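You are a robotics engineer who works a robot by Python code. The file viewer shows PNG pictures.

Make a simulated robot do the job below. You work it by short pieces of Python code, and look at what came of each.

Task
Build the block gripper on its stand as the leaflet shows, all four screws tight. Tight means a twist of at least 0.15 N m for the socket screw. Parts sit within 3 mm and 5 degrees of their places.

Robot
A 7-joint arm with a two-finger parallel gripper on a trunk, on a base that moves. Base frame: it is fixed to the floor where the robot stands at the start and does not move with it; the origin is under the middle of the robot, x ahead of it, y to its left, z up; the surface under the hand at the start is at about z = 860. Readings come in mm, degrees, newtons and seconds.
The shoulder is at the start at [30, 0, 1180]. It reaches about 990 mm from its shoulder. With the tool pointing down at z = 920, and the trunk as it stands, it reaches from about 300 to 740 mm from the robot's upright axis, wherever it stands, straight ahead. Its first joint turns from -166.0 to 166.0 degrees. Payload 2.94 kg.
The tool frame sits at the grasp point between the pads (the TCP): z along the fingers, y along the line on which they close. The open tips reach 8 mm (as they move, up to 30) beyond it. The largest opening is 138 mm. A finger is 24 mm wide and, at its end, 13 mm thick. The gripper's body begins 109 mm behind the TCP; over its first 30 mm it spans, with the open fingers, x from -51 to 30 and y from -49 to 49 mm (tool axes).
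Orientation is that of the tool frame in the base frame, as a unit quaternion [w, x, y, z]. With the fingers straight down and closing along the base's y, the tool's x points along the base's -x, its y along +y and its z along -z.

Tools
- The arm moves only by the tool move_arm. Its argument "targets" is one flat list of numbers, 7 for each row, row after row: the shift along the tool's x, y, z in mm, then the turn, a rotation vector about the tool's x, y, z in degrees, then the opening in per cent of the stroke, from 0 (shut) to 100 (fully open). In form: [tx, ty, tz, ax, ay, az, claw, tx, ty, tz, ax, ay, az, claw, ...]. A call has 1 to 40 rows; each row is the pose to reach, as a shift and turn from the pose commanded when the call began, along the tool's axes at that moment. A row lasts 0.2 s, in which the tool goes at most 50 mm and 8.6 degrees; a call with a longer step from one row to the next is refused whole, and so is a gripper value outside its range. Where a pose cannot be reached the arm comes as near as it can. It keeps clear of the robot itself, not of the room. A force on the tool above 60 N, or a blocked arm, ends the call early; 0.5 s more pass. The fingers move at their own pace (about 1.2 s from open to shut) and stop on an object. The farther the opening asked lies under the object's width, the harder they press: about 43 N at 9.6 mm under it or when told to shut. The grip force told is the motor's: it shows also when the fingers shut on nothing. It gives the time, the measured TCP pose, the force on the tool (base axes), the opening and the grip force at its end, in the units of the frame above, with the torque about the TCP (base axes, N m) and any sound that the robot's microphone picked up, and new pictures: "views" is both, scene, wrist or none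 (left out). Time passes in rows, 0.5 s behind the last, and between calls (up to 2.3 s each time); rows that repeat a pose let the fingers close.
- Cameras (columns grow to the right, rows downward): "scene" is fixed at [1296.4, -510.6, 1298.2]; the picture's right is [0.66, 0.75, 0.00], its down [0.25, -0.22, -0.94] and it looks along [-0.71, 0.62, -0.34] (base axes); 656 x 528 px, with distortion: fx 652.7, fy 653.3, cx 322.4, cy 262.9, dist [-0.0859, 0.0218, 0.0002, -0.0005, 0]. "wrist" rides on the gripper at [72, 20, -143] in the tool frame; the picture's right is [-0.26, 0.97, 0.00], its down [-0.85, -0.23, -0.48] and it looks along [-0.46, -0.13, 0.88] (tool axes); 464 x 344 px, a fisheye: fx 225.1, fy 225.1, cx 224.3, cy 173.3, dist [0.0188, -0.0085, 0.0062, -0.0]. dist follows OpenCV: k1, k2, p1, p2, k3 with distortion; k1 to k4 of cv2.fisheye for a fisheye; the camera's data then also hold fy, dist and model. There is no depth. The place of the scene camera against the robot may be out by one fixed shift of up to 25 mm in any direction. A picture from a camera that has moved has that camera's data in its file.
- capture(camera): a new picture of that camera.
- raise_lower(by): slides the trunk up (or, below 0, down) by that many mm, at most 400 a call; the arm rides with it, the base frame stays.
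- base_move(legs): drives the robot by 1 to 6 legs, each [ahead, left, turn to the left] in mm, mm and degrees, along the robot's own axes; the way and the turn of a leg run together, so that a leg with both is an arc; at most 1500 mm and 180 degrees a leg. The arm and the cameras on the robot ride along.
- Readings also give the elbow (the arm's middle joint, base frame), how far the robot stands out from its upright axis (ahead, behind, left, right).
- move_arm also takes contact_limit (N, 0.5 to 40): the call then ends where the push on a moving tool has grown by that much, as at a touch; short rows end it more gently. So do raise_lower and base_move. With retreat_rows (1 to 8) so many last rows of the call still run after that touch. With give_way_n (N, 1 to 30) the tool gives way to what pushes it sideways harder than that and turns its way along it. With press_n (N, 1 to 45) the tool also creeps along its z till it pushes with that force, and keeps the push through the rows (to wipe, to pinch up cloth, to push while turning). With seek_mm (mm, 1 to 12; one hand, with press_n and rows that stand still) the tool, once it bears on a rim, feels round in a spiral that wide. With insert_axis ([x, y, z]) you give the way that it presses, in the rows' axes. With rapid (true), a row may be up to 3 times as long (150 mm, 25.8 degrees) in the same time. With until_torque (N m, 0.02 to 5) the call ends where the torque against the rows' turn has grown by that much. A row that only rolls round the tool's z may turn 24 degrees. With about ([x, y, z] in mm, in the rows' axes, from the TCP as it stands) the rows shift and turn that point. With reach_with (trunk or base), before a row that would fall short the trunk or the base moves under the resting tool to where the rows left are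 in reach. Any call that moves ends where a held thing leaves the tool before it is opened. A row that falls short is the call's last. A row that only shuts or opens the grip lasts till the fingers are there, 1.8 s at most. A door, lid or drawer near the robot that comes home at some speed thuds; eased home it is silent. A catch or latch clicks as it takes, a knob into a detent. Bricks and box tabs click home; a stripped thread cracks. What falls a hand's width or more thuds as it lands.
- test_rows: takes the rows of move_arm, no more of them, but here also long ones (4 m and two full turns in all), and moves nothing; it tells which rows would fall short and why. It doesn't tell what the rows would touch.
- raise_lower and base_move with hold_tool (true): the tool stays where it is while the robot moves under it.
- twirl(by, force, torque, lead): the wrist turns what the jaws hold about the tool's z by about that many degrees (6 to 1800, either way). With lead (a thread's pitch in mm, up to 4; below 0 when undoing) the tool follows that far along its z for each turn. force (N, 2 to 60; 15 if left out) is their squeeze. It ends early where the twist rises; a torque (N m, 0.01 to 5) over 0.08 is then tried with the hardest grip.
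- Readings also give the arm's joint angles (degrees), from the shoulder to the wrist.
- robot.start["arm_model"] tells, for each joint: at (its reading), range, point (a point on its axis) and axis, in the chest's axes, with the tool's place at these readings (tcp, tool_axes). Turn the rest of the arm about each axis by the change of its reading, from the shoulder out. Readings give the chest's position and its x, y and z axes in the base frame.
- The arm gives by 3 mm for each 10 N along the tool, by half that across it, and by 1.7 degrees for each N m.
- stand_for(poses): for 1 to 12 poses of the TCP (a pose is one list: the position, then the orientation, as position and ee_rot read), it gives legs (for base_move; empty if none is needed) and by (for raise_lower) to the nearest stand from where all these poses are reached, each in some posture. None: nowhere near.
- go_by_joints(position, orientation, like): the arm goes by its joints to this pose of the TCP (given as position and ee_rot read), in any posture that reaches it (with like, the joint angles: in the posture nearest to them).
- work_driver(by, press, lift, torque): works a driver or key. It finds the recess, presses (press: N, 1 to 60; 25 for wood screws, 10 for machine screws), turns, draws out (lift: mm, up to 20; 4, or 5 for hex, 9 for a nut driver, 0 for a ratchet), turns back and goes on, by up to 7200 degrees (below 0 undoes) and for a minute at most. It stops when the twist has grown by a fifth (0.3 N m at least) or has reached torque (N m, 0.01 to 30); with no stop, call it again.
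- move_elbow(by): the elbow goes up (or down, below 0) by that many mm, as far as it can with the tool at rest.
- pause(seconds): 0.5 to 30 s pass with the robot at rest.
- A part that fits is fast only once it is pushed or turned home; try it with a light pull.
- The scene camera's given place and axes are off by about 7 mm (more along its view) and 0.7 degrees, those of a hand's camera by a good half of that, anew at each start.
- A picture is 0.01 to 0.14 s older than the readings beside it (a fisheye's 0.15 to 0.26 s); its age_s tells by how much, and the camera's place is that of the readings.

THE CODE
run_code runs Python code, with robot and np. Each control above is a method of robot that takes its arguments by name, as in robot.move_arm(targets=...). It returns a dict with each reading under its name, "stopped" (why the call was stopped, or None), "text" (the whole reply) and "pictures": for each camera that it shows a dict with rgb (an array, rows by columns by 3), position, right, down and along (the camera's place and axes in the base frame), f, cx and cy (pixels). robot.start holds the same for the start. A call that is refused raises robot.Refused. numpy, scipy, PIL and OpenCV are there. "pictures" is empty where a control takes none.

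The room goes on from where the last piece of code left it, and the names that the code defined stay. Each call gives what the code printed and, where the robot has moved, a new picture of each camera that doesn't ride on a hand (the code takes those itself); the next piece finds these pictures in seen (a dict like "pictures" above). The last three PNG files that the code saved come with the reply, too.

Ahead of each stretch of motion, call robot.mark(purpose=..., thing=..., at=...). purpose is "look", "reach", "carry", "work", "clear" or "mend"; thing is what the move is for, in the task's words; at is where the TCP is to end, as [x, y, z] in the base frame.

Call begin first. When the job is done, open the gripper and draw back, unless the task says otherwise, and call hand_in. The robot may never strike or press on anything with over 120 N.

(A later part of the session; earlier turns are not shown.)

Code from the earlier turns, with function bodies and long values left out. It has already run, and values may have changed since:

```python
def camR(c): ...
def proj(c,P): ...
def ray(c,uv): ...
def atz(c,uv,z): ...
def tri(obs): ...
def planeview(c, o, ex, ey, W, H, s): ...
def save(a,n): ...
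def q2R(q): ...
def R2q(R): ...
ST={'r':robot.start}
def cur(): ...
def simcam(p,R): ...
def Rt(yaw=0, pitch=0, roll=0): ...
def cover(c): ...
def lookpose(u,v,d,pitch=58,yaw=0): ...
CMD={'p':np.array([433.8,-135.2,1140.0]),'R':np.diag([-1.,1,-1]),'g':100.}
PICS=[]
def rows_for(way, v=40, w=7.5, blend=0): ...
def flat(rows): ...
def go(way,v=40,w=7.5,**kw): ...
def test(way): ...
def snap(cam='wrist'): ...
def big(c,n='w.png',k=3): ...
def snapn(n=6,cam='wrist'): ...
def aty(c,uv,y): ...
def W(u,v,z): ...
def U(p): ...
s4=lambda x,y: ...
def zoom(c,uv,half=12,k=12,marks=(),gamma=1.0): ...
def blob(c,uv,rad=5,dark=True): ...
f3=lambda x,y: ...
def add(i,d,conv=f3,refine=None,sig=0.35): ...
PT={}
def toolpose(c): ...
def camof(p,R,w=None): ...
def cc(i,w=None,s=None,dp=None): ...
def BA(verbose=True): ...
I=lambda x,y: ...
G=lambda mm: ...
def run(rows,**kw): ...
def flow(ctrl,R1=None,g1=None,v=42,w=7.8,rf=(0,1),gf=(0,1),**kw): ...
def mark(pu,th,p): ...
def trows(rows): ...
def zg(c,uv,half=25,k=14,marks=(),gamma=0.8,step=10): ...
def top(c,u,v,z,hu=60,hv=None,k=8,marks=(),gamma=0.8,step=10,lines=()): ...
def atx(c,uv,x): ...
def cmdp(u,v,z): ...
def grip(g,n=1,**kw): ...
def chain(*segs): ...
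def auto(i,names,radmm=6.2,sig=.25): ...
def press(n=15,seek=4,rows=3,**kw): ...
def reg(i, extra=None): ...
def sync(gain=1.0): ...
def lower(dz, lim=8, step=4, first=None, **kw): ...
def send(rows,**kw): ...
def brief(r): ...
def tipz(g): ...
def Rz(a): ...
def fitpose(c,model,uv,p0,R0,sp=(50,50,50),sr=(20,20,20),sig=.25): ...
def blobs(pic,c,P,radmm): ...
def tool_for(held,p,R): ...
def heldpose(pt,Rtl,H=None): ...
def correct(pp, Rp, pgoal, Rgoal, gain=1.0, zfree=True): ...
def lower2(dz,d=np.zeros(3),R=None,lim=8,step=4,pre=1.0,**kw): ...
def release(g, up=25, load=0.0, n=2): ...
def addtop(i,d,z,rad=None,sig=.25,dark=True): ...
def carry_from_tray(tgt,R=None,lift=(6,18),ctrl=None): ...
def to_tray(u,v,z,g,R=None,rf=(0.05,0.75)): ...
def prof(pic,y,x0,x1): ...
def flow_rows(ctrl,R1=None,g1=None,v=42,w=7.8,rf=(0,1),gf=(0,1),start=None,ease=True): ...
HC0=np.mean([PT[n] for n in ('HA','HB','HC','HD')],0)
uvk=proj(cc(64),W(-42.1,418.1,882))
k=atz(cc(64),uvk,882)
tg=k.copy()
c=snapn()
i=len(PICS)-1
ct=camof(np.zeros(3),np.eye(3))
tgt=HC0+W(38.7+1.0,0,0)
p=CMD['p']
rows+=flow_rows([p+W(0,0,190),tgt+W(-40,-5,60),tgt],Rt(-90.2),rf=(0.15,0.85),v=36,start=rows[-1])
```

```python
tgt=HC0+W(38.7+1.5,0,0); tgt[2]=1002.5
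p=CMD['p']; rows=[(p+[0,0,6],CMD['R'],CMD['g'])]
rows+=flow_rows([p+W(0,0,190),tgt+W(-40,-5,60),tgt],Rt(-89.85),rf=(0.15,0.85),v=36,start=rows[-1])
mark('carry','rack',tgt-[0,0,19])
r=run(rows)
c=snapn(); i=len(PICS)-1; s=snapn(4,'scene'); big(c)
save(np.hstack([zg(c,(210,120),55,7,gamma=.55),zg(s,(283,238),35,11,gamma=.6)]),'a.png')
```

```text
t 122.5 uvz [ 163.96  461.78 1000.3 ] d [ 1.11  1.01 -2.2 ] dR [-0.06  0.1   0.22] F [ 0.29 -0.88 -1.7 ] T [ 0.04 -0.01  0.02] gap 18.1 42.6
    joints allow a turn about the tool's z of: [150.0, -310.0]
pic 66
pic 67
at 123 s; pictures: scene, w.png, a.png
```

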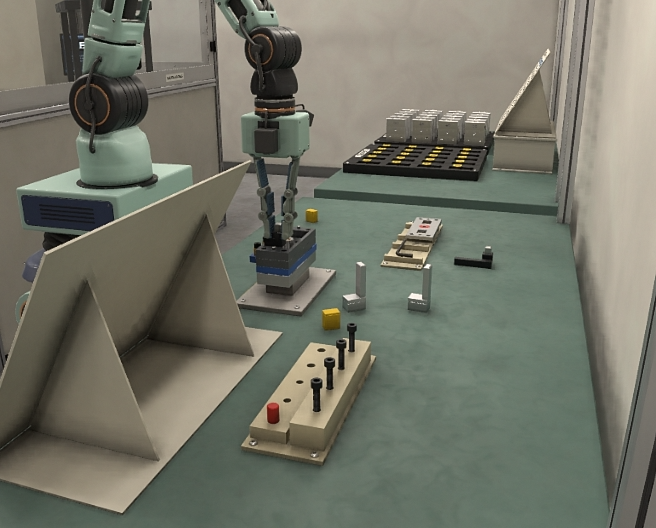

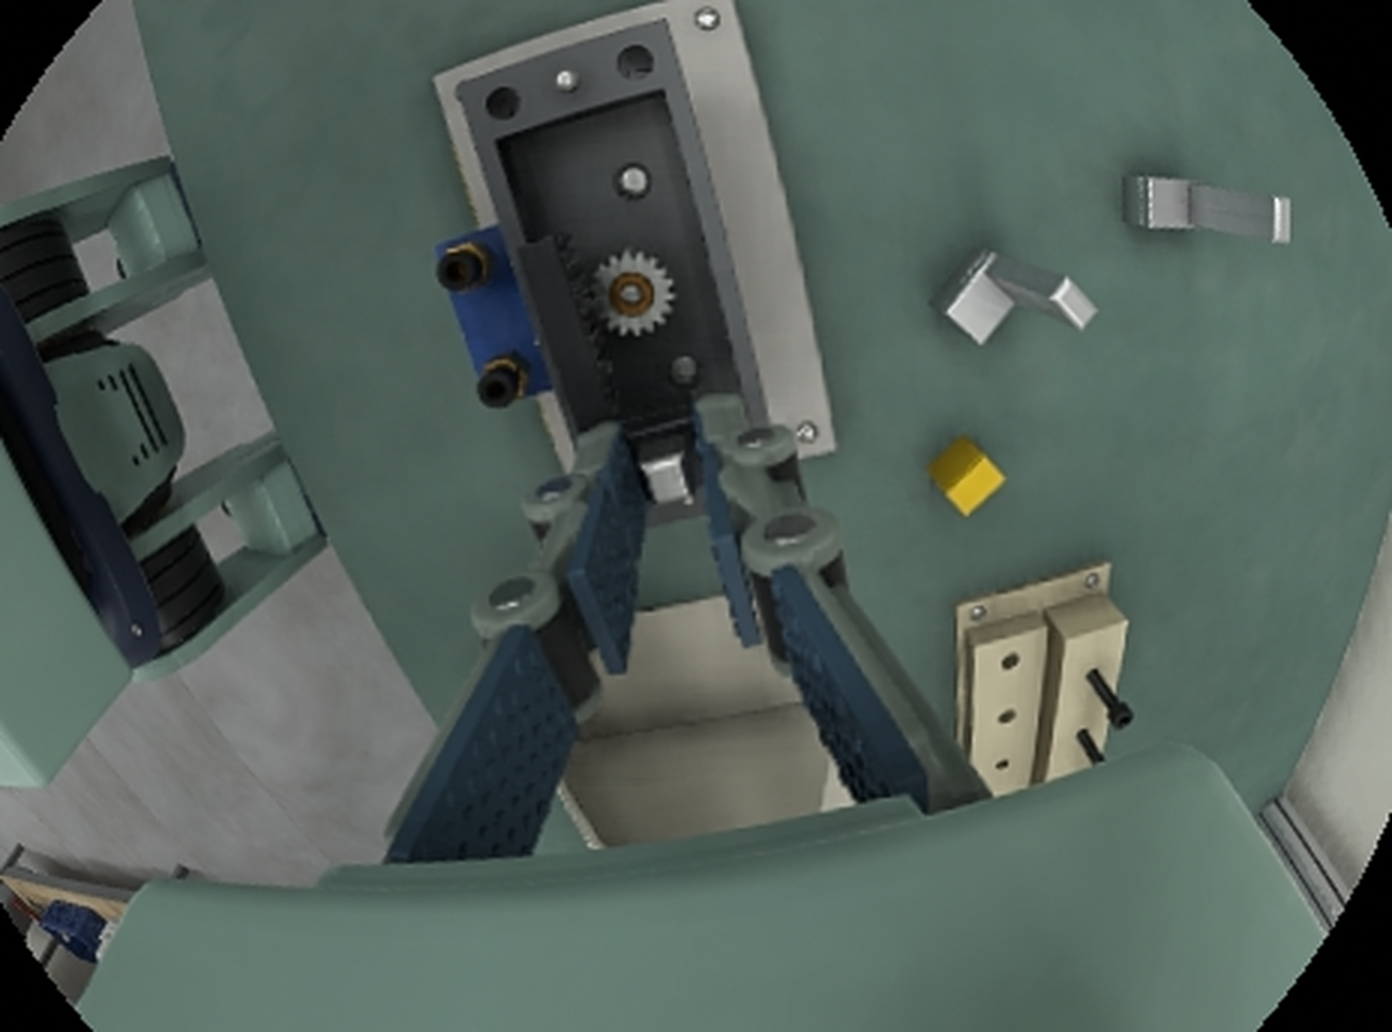

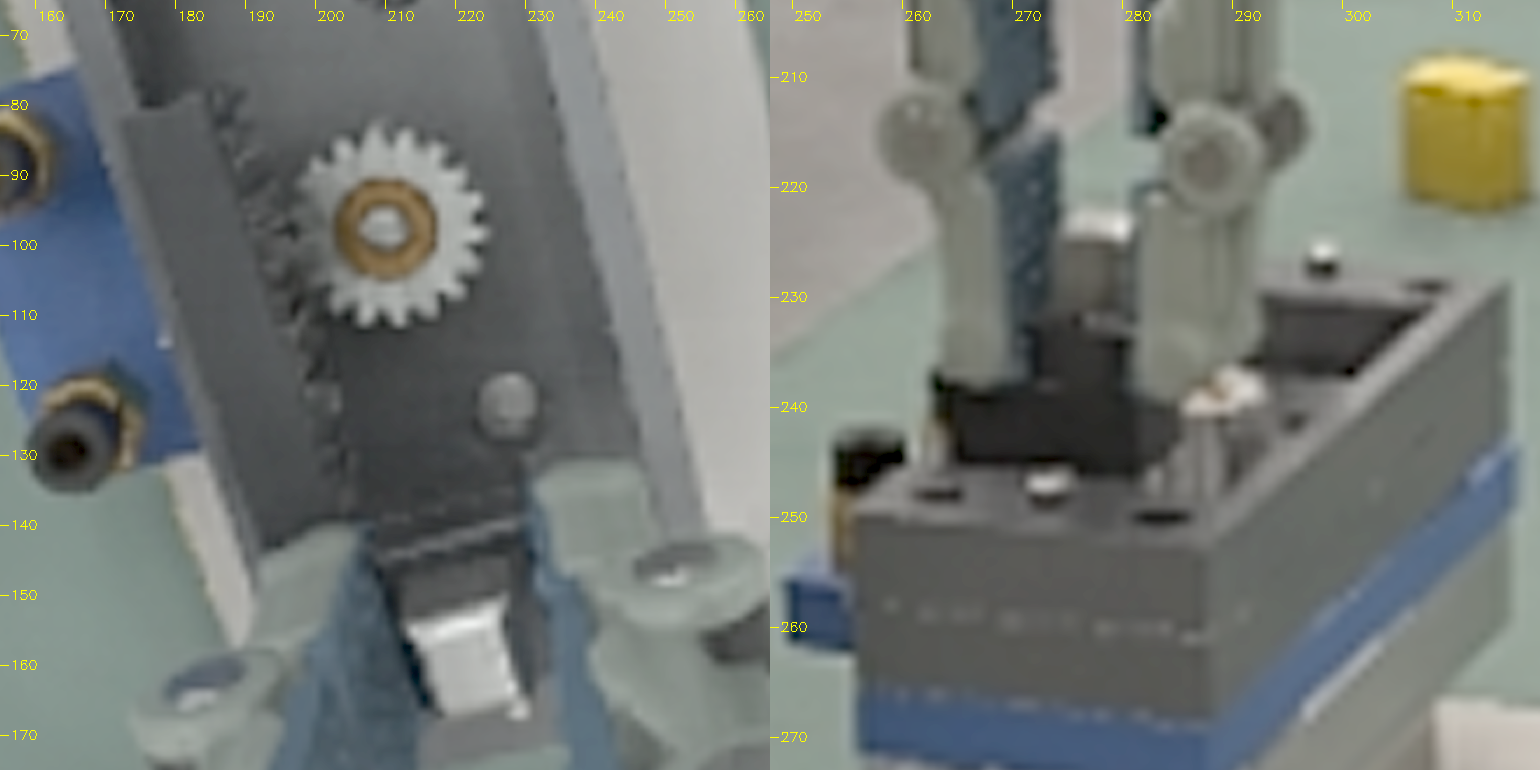

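```python
PT['ax']=HC0-[0,0,2.0]
add(66,dict(HC=(501,103),HD=(635,62)),refine=7.5,sig=.25); add(66,dict(ax=(209.8,98.0)),conv=I,sig=.25)
add(66,dict(BL=(707,18),BR=(806,432),tFL=(978,611),tBL=(1092,580),d1b=(1010,661),d2b=(1006,716)),sig=.5)
p,R=reg(66)
for nm,x in dict(far=(62.5,-22.4,44),near=(11,-22.9,44),post=(1.5,0.1,44)).items(): print(nm,U(p+R@x)-U(HC0))
print([U(atz(cc(66),f3(*x),953.9))-U(HC0) for x in [(496,140),(664,91)]])
save(np.vstack([top(66,125,460,953.9,75,35,9,gamma=.5),top(66,125,460,p[2]-31.2,75,35,9,gamma=.5)]),'a.png')
```

```text
reg 66 dp [-0.99 -0.52 -0.7  -0.05  0.03 -0.03] rms 0.23 tool [163.29 461.09 999.56] minus cmd [ 0.44  0.32 -2.94] rot [-0.05  0.11  0.11] rot abs [ -0.12   0.05 -89.74]
far [-21.84 -22.41   1.81]
near [ 29.66 -22.67   1.71]
post [39.06  0.38  1.67]
[array([-51.96, -22.32,   0.01]), array([-51.25,  23.41,   0.01])]
at 123 s; pictures: a.png
```

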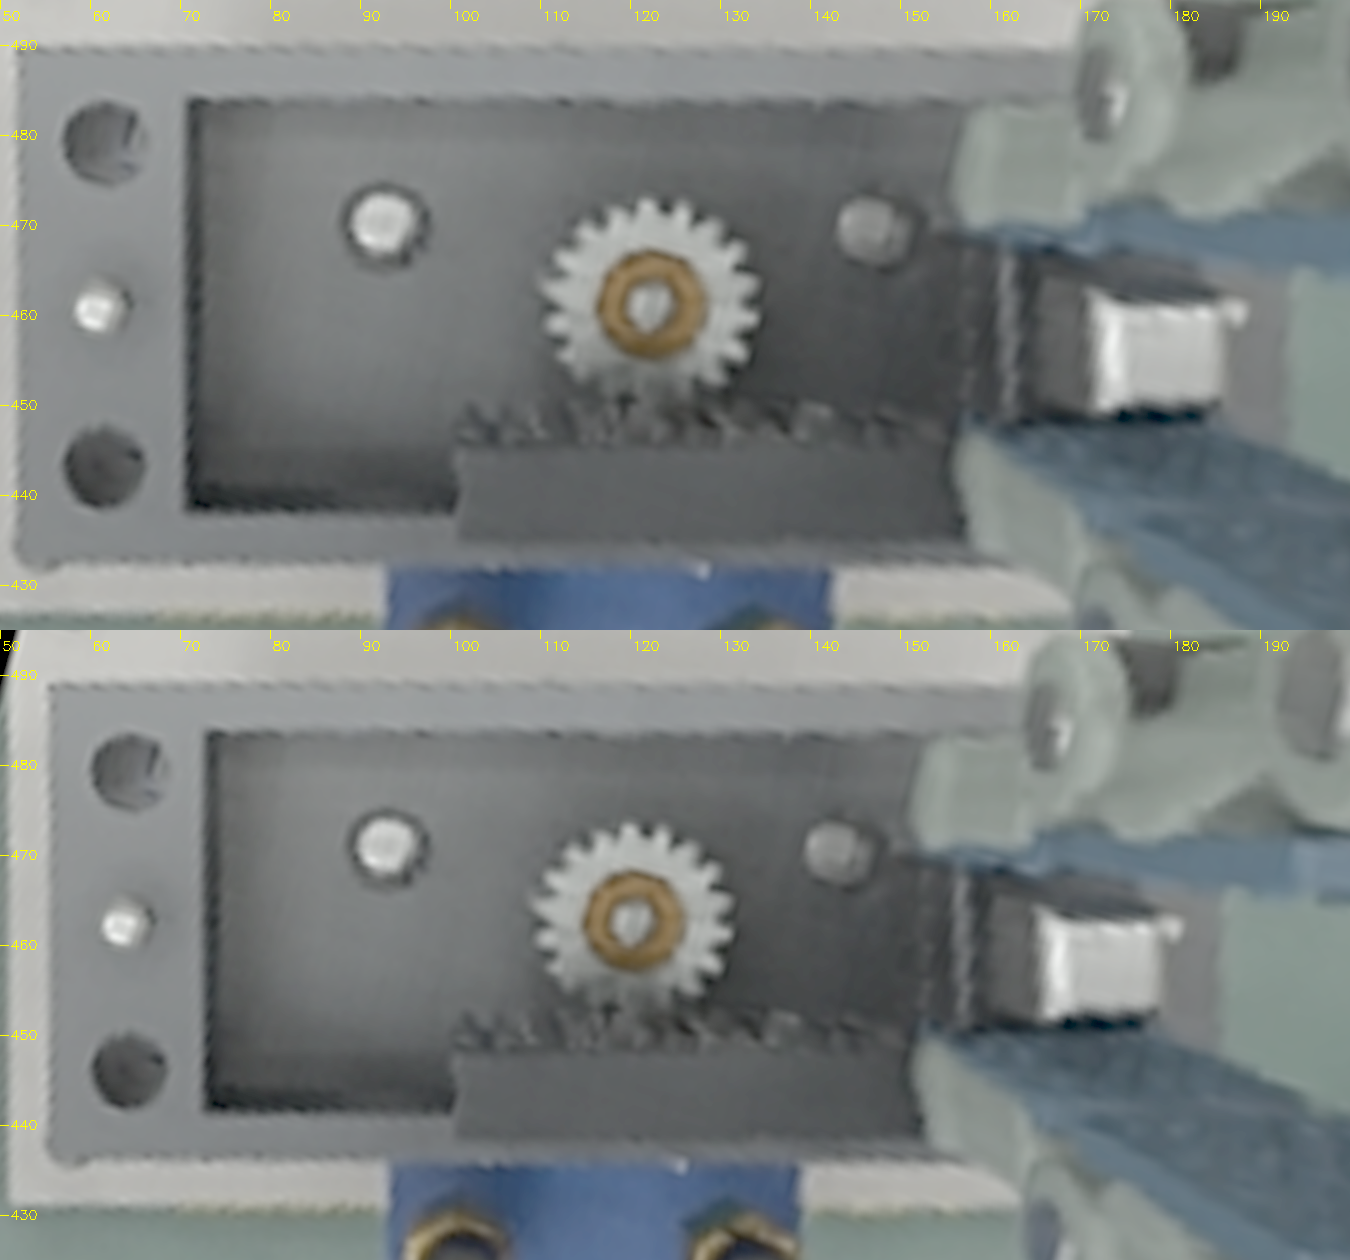

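```python
mark('work','rack',CMD['p']-[0,0,17])
p=CMD['p']+W(-0.3,0.35,0)
r=send([(p,CMD['R'],CMD['g'])]*10,press_n=6)
c=snapn(); i=len(PICS)-1; save(top(i,125,460,952,75,35,9,gamma=.5),'a.png')
```

```text
t 124.7 uvz [163.43 462.45 984.8 ] d [0.88 1.33 0.  ] dR [-0.   -0.    0.22] F [-1.12 -1.08  6.6 ] T [-0.02 -0.13 -0.03] gap 18.1 42.8
    mean force: [0.02, 0.0, -0.48] / joints allow a turn about the tool's z of: [150.0, -310.0]
pic 68
at 125 s; pictures: scene, a.png
```

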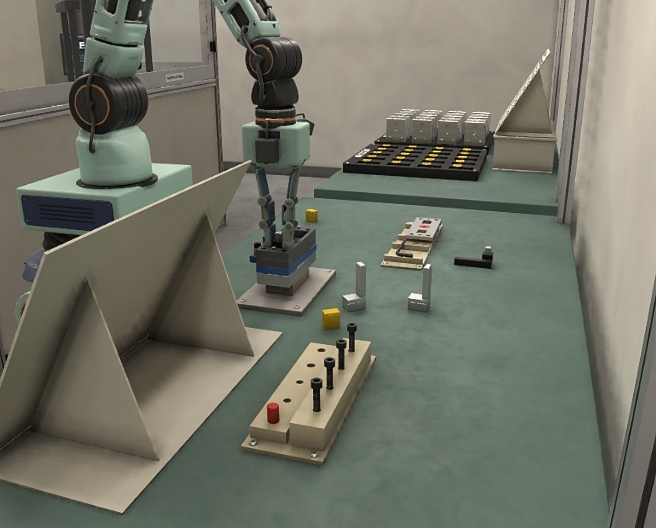

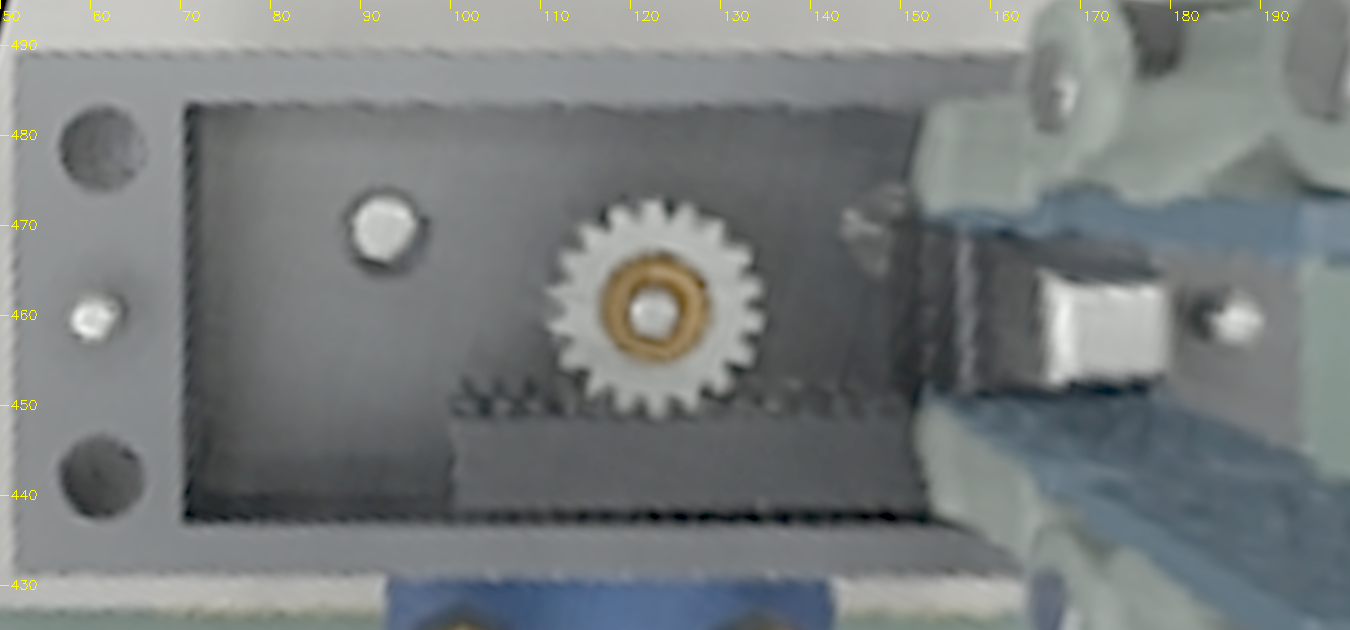

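```python
mark('clear','rack',CMD['p']+[0,0,26])
r=run(release(G(28),28,6.6)); sync(0.5)
print(U(ST['r']['chest position']))
for pitch in (0,3):
    R2=Rt(-1.5,pitch); tg=W(-113.9,790.3,882)-R2[:,2]*21
    rows=flow_rows([CMD['p']+W(-20,40,30),tg+W(0,-20,130),tg+[0,0,35]],R2,G(32),rf=(0.05,0.8))+[(tg,R2,G(32))]
    trows(rows)
```

```text
t 126.2 uvz [ 163.91  462.86 1014.  ] d [1.36 1.74 1.2 ] dR [-0.   -0.    0.22] F [-0.29 -0.29 -0.4 ] T [-0.05 -0.    0.03] gap 28.3 0.0
    joints allow a turn about the tool's z of: [100.0, -260.0]
[ 102.78   85.28 1179.5 ]
every row is in reach
every row is in reach
at 126 s; pictures: scene
```

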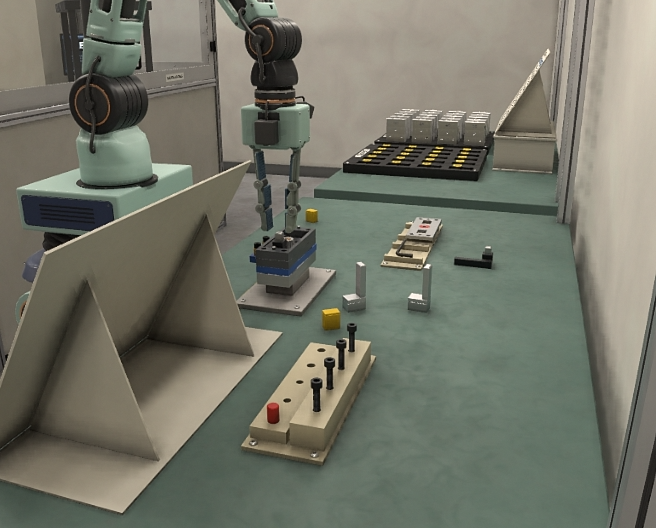

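```python
R2=Rt(-1.5,2); tg=W(-113.9,790.3,882)-R2[:,2]*21
mark('reach','rack',tg)
rows=flow_rows([CMD['p']+W(-20,40,30),tg+W(0,-40,130),tg+[0,0,35]],R2,G(32),rf=(0.05,0.8))
r=run(rows); print(r['joint angles'])
c=snapn(); i=len(PICS)-1; big(c)
save(np.hstack([top(i,-105,765,z,28,50,9,gamma=.55) for z in (871.3,882,894.5)]),'a.png')
```

```text
t 130.1 uvz [-113.9   790.12  937.4 ] d [ 0.01  0.55 -0.59] dR [-0.23  0.37  0.09] F [ 0.56 -0.23 -0.4 ] T [ 0.02 -0.01 -0.01] gap 32.3 0.1
    joints allow a turn about the tool's z of: [160.0, -200.0]
[-15.4, 71.7, 9.4, 32.6, -9.6, 74.3, 22.3]
pic 69
at 130 s; pictures: scene, w.png, a.png
```

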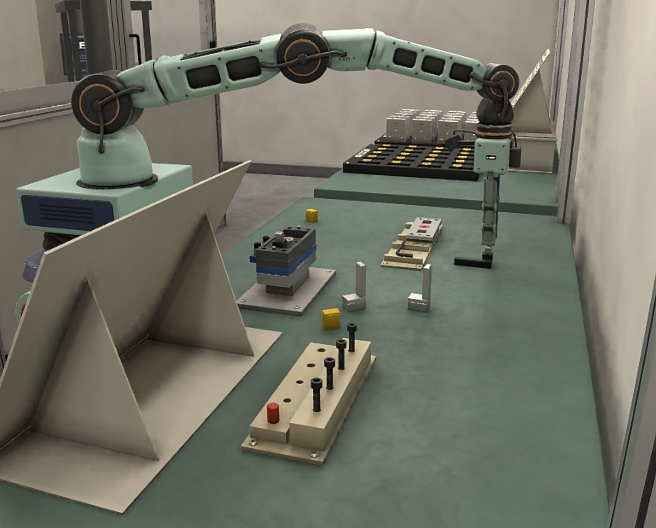

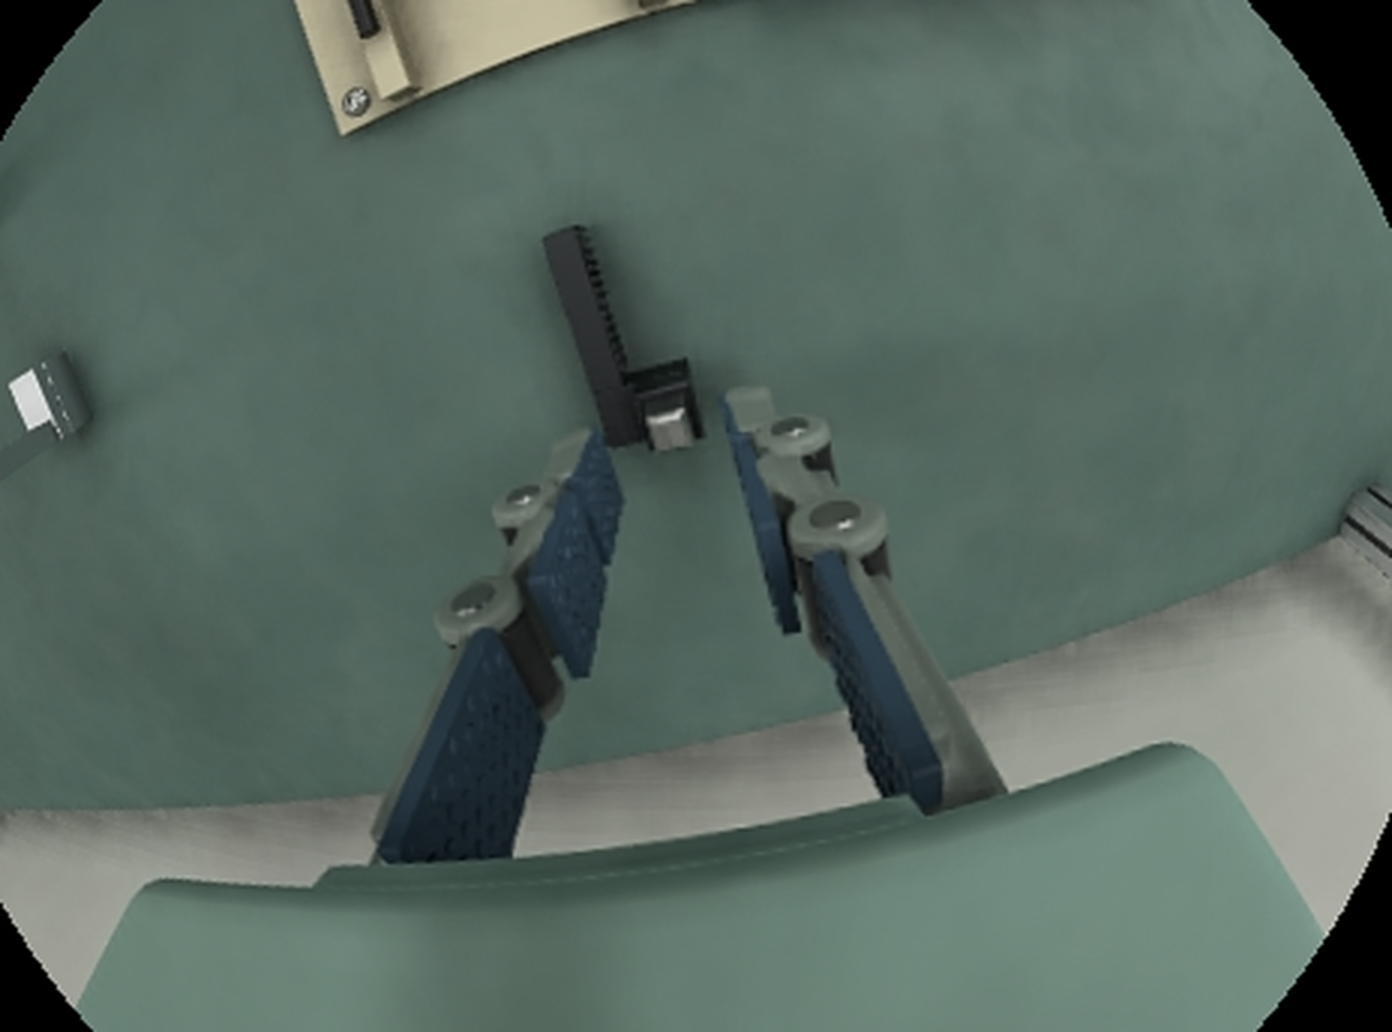

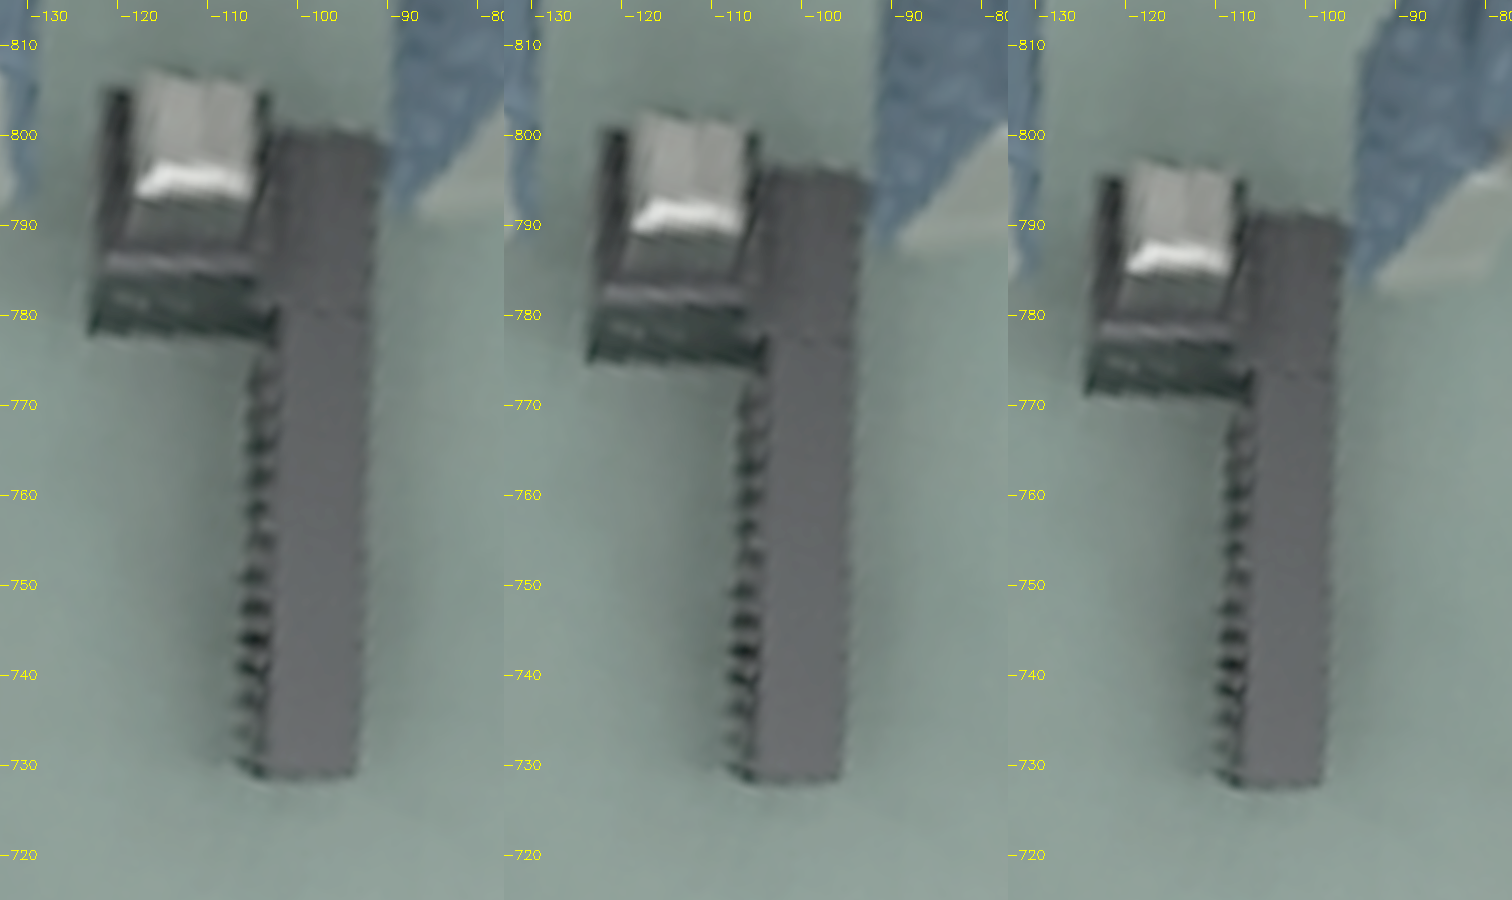

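```python
sync(0.9)
tg=W(-113.7,790.9,874.6+28.6)
r=run(flow_rows([tg],Rt(-2.3),G(28),v=16,ease=False)+[(tg,Rt(-2.3),G(6))])
c=snapn(); i=len(PICS)-1; save(zg(c,(210,120),55,11,gamma=.55),'a.png')
```

```text
t 131.7 uvz [-112.32  790.8   904.8 ] d [ 1.38 -0.1   1.6 ] dR [ 0.3  -0.21 -0.09] F [ 0.24 -0.96 -0.1 ] T [ 0.02 -0.02 -0.04] gap 17.9 42.3
    joints allow a turn about the tool's z of: [150.0, -200.0]
pic 70
at 132 s; pictures: scene, a.png
```

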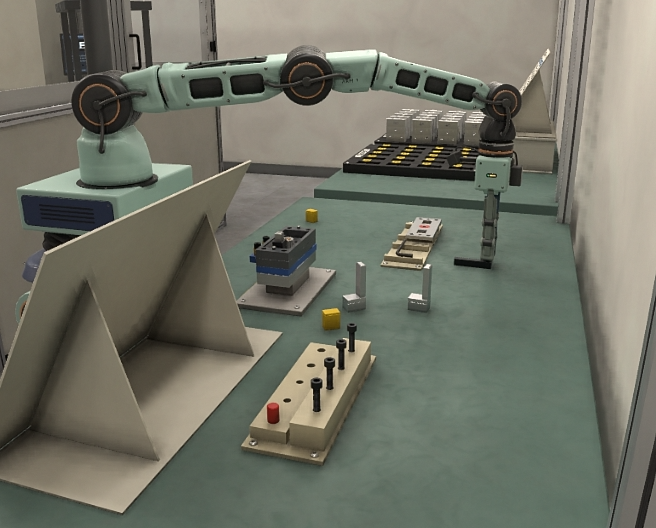

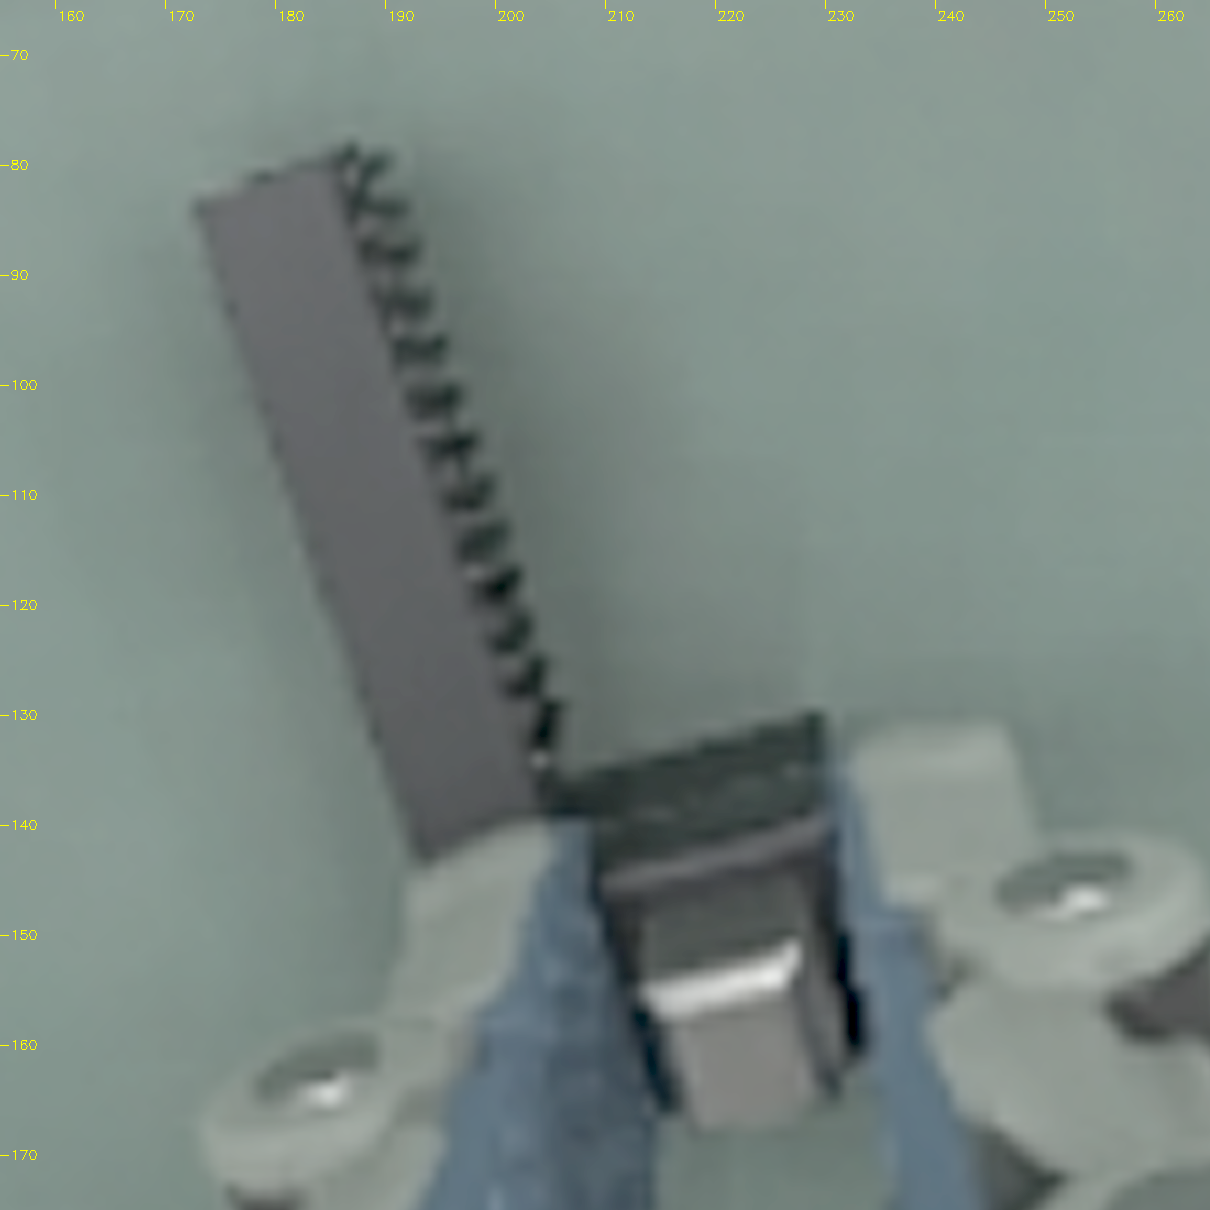

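```python
print(atz(ct,[(172.4,83.4),(192.6,143.5),(181.8,111.5)],32.6),atz(ct,(222.4,159.3),9.4),atz(ct,[(229.8,129.8),(205,136.2)],45.6))
sync(0.6)
tgt=HC0+W(-38.7-0.6,0,0); tgt[2]=1004
p=CMD['p']; rows=[(p+[0,0,6],CMD['R'],CMD['g'])]
rows+=flow_rows([p+W(10,-30,150),tgt+W(-30,70,60),tgt+[0,0,25],tgt],Rt(90.0),rf=(0.1,0.85),v=38,start=rows[-1])
print([tuple(int(x) for x in U(r[0])) for r in rows])
mark('carry','rack',tgt-[0,0,19])
r=run(rows)
c=snapn(); i=len(PICS)-1; s=snapn(4,'scene'); big(c)
```

```text
[[ 61.73 -22.54  32.6 ]
 [ 10.57 -22.75  32.6 ]
 [ 38.47 -22.57  32.6 ]] [0.67 0.01 9.4 ] [[  9.74   8.71  45.6 ]
 [  9.82 -13.41  45.6 ]]
[(-112, 790, 910), (-110, 785, 928), (-102, 770, 957), (-92, 753, 976), (-81, 735, 991), (-69, 715, 1004), (-56, 694, 1014), (-42, 672, 1023), (-28, 650, 1029), (-14, 628, 1034), (0, 605, 1037), (13, 582, 1039), (27, 559, 1039), (40, 536, 1038), (54, 513, 1035), (70, 484, 1026), (80, 467, 1016), (83, 461, 1008), (83, 460, 1004), (83, 460, 1004)]
t 136.0 uvz [  83.63  462.17 1003.8 ] d [ 0.28  1.4  -0.2 ] dR [-0.2  -0.11 -0.19] F [-0.06  0.86 -1.2 ] T [-0.    0.04  0.  ] gap 17.9 43.0
    joints allow a turn about the tool's z of: [260.0, -150.0]
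pic 71
pic 72
at 136 s; pictures: scene, w.png
```

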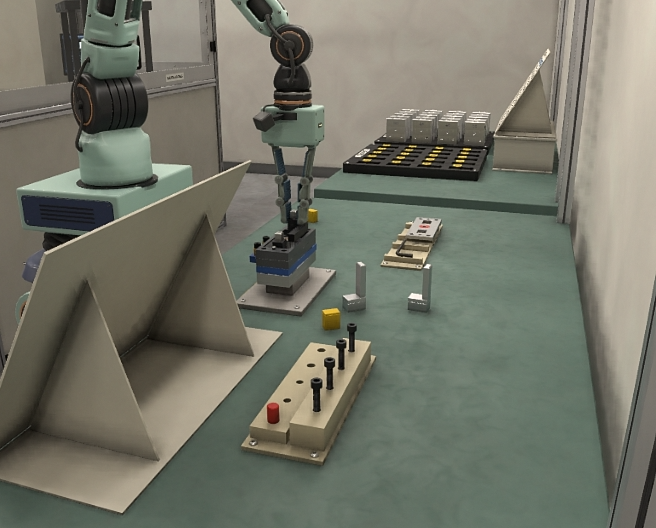

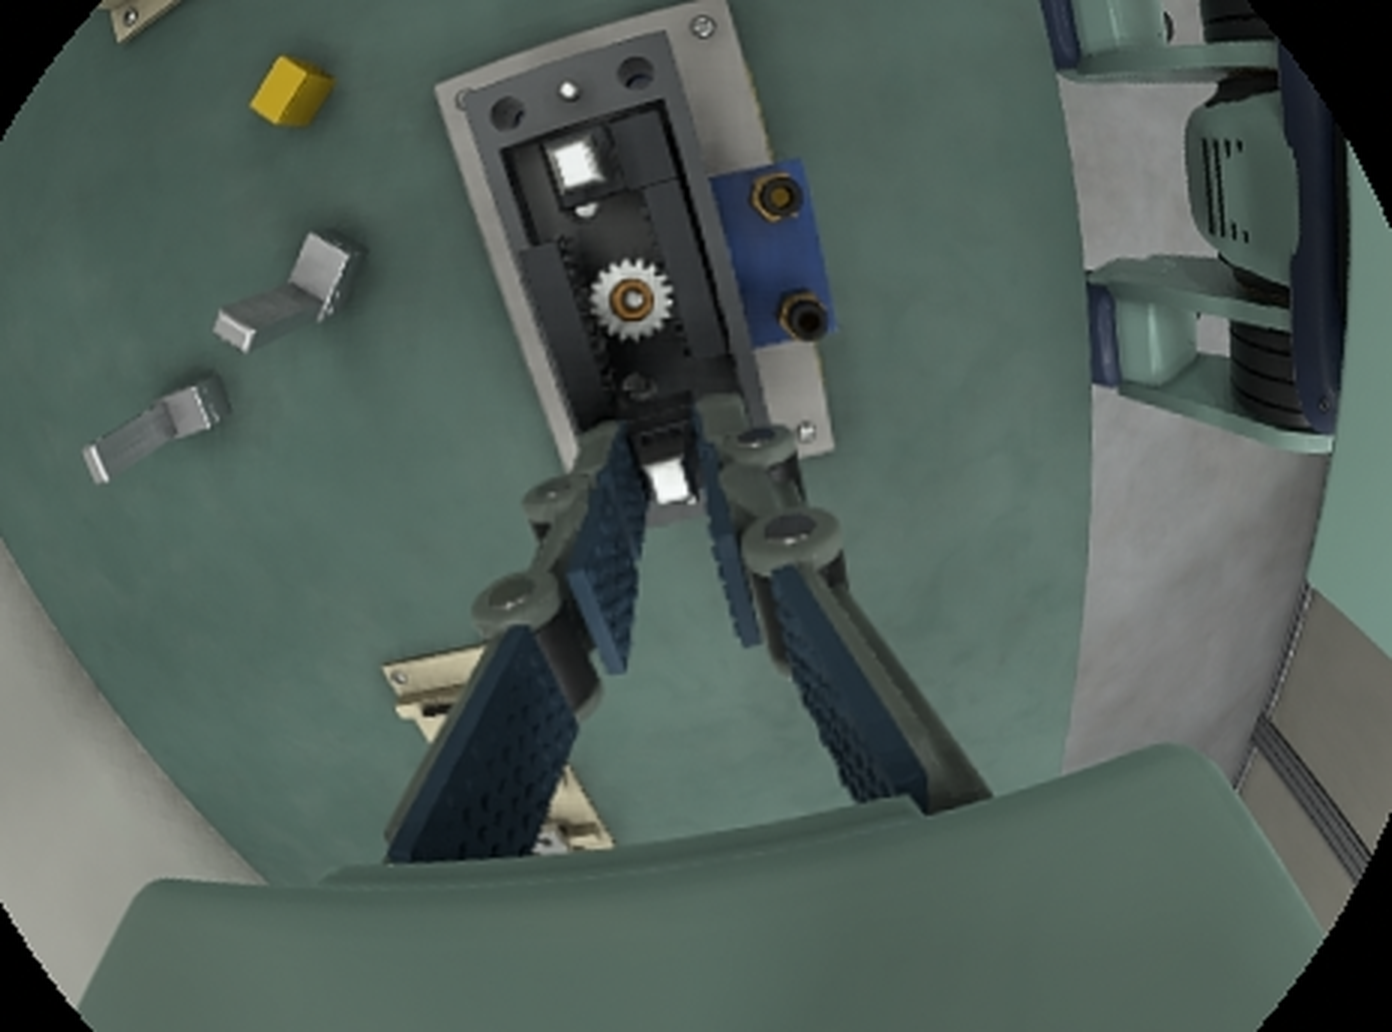

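```python
add(71,dict(HB=(507,113),HA=(635,74),ax=(632,299)),sig=.3)
add(71,dict(FR=(703,26),FL=(807,431),tBL=(130,18),kBR=(400,677)),sig=.5)
p,R=reg(71)
for nm,x in dict(far=(61.7,-22.5,45.6),near=(11,-22.7,45.6),post=(0.7,0.0,45.6)).items(): print(nm,U(p+R@x)-U(HC0))
print([U(atz(cc(71),f3(*x),953.9))-U(HC0) for x in [(501,149),(665,99)]],U(atz(cc(71),f3(577,165),975.2))-U(HC0))
save(np.vstack([top(71,120,460,953.9,75,35,9,gamma=.5),top(71,120,460,p[2]-32.6,75,35,9,gamma=.5)]),'a.png')
```

```text
reg 71 dp [-0.22 -0.54  0.52 -0.04 -0.05 -0.08] rms 0.36 tool [  84.23  461.02 1004.53] minus cmd [0.88 0.25 0.53] rot [-0.32 -0.11 -0.29] rot abs [-0.34  0.16 89.71]
far [23.49 22.18  5.04]
near [-27.21  22.64   4.94]
post [-37.63  -0.01   5.04]
[array([52.18, 22.22,  0.01]), array([ 51.72, -23.82,   0.01])] [39.44  1.2  21.31]
at 136 s; pictures: a.png
```

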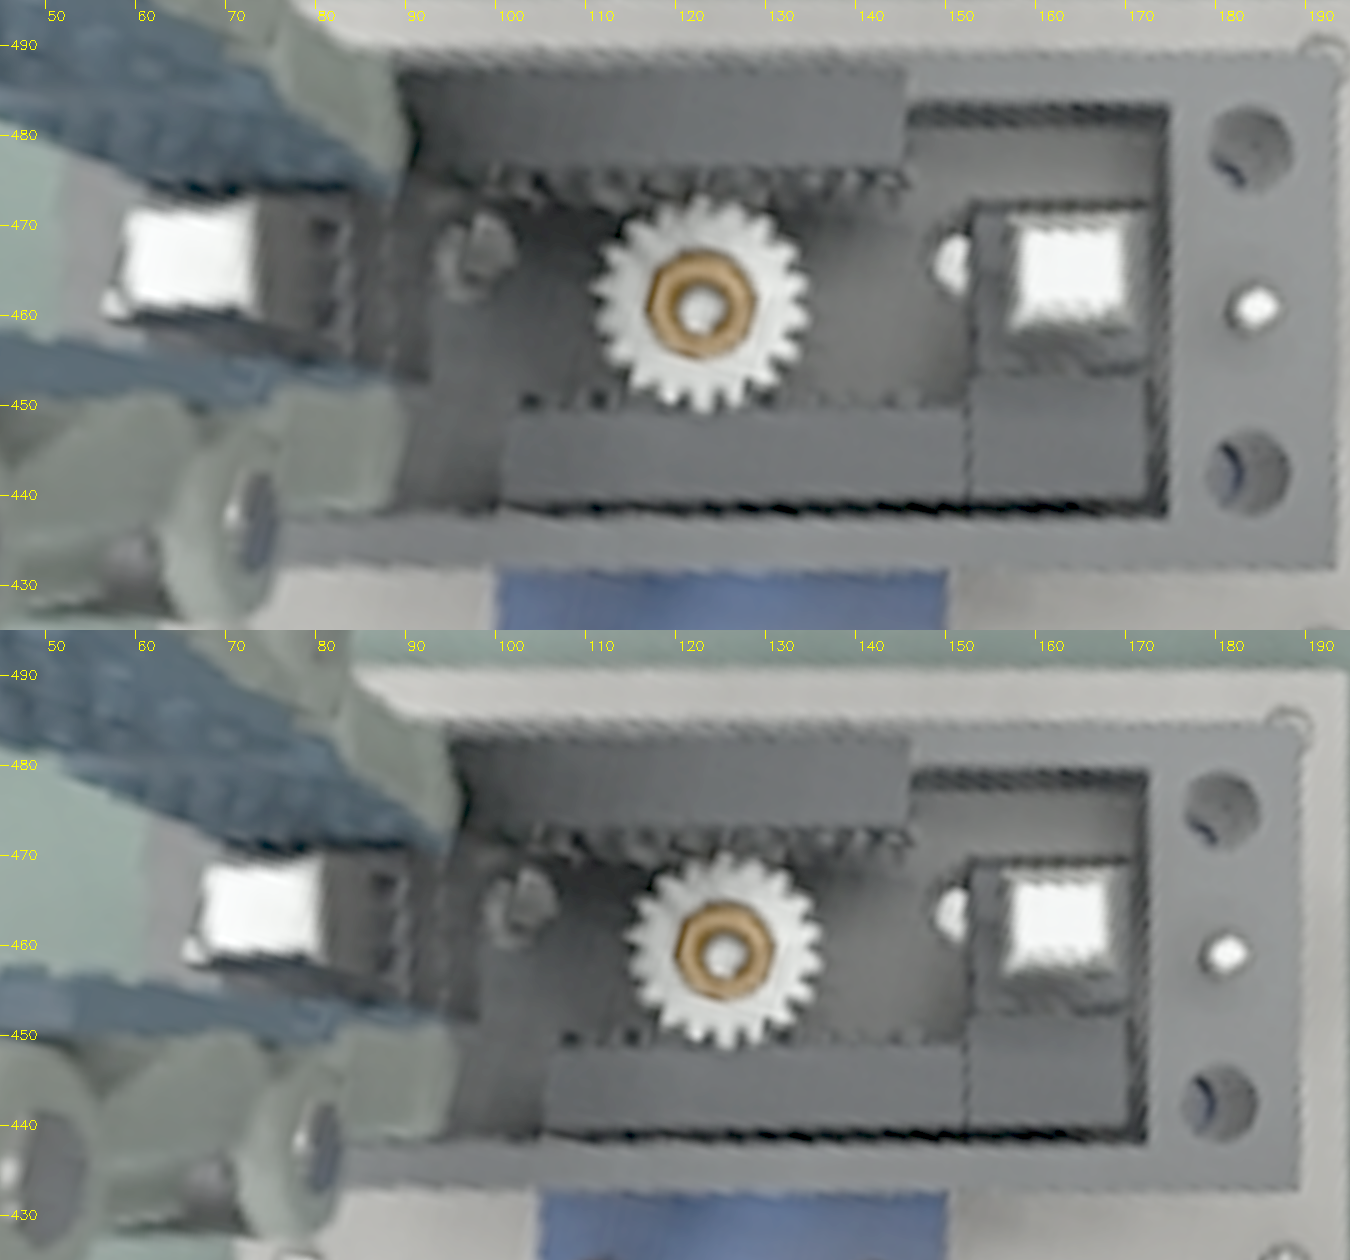

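```python
mark('work','rack',CMD['p']-[0,0,19])
p=CMD['p']+W(-1.2,-0.25,0); Rn=Rz(0.25)@CMD['R']
r=send([(p,Rn,CMD['g'])]*11,press_n=6)
c=snapn(); i=len(PICS)-1; save(top(i,120,460,952,75,35,9,gamma=.5),'a.png')
```

```text
t 138.4 uvz [ 82.1  461.58 985.6 ] d [-0.05  1.05  0.  ] dR [-0.26 -0.01 -0.03] F [ 0.09 -2.16  6.3 ] T [0.13 0.11 0.03] gap 17.9 42.3
    mean force: [-0.06, -0.1, -1.15] / joints allow a turn about the tool's z of: [320.0, -140.0]
pic 73
at 138 s; pictures: scene, a.png
```

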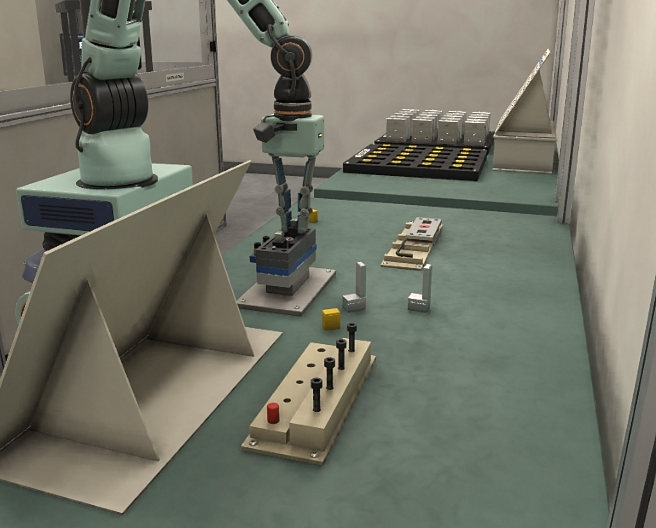

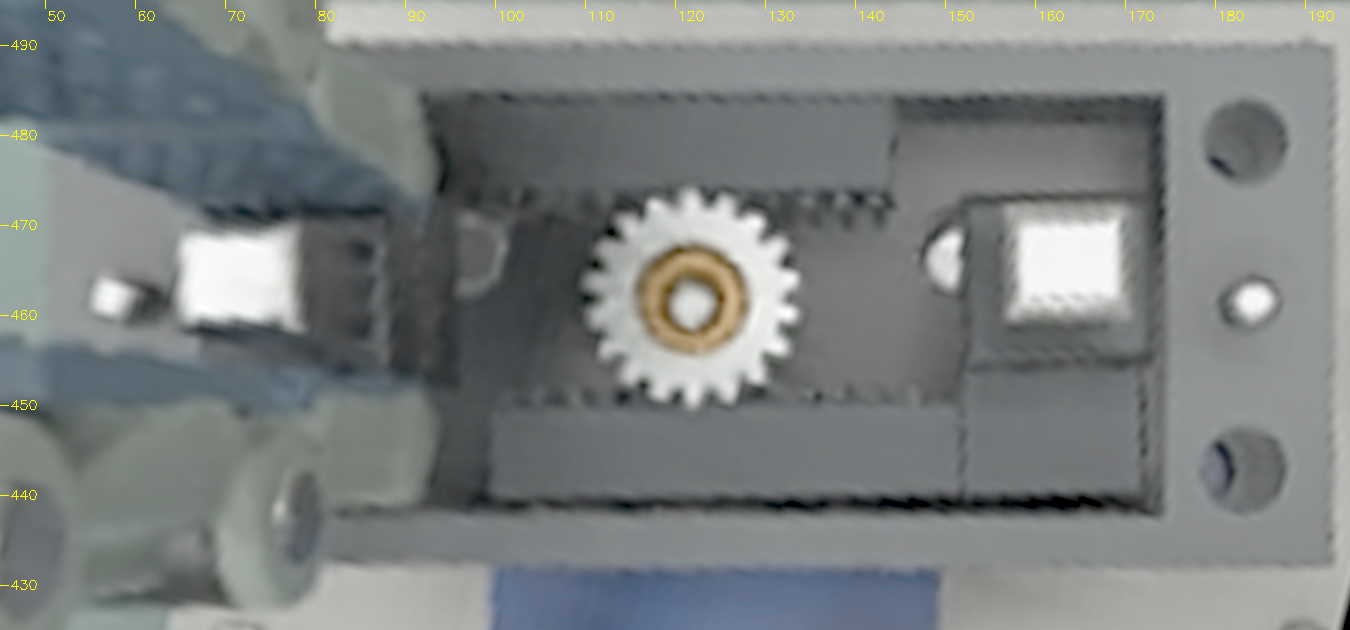

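```python
mark('clear','rack',CMD['p']+[0,0,26])
r=run(release(G(28),28,6.3)); sync(0.5)
tg=W(-254.2,641.5,936)
mark('reach','cover',W(-254.2,641.5,908))
rows=flow_rows([CMD['p']+W(-50,20,25),tg+W(10,-5,110),tg],Rt(90),G(76),gf=(0.2,0.8))
print([tuple(int(x) for x in U(r[0])) for r in rows])
r=run(rows)
c=snapn(); i=len(PICS)-1; big(c)
save(top(i,-254,641,884.5,90,50,8,gamma=.8),'a.png')
```

```text
t 139.9 uvz [  81.29  460.43 1014.1 ] d [-0.86 -0.09  0.5 ] dR [-0.1  -0.06 -0.03] F [-0.7   0.77  1.2 ] T [0.   0.02 0.  ] gap 28.2 0.1
    joints allow a turn about the tool's z of: [260.0, -150.0]
[(62, 469, 1020), (27, 486, 1025), (-6, 505, 1028), (-41, 523, 1029), (-76, 542, 1027), (-110, 561, 1024), (-145, 580, 1018), (-178, 599, 1009), (-210, 617, 994), (-238, 633, 972), (-250, 639, 951), (-253, 641, 940), (-254, 641, 936), (-254, 641, 936)]
t 142.9 uvz [-252.61  642.66  935.2 ] d [ 1.59  1.16 -0.8 ] dR [-0.1  -0.06  0.12] F [-0.12  0.19 -0.8 ] T [ 0.   -0.04  0.01] gap 76.1 0.0
    joints allow a turn about the tool's z of: [250.0, -140.0]
pic 74
at 143 s; pictures: scene, w.png, a.png
```

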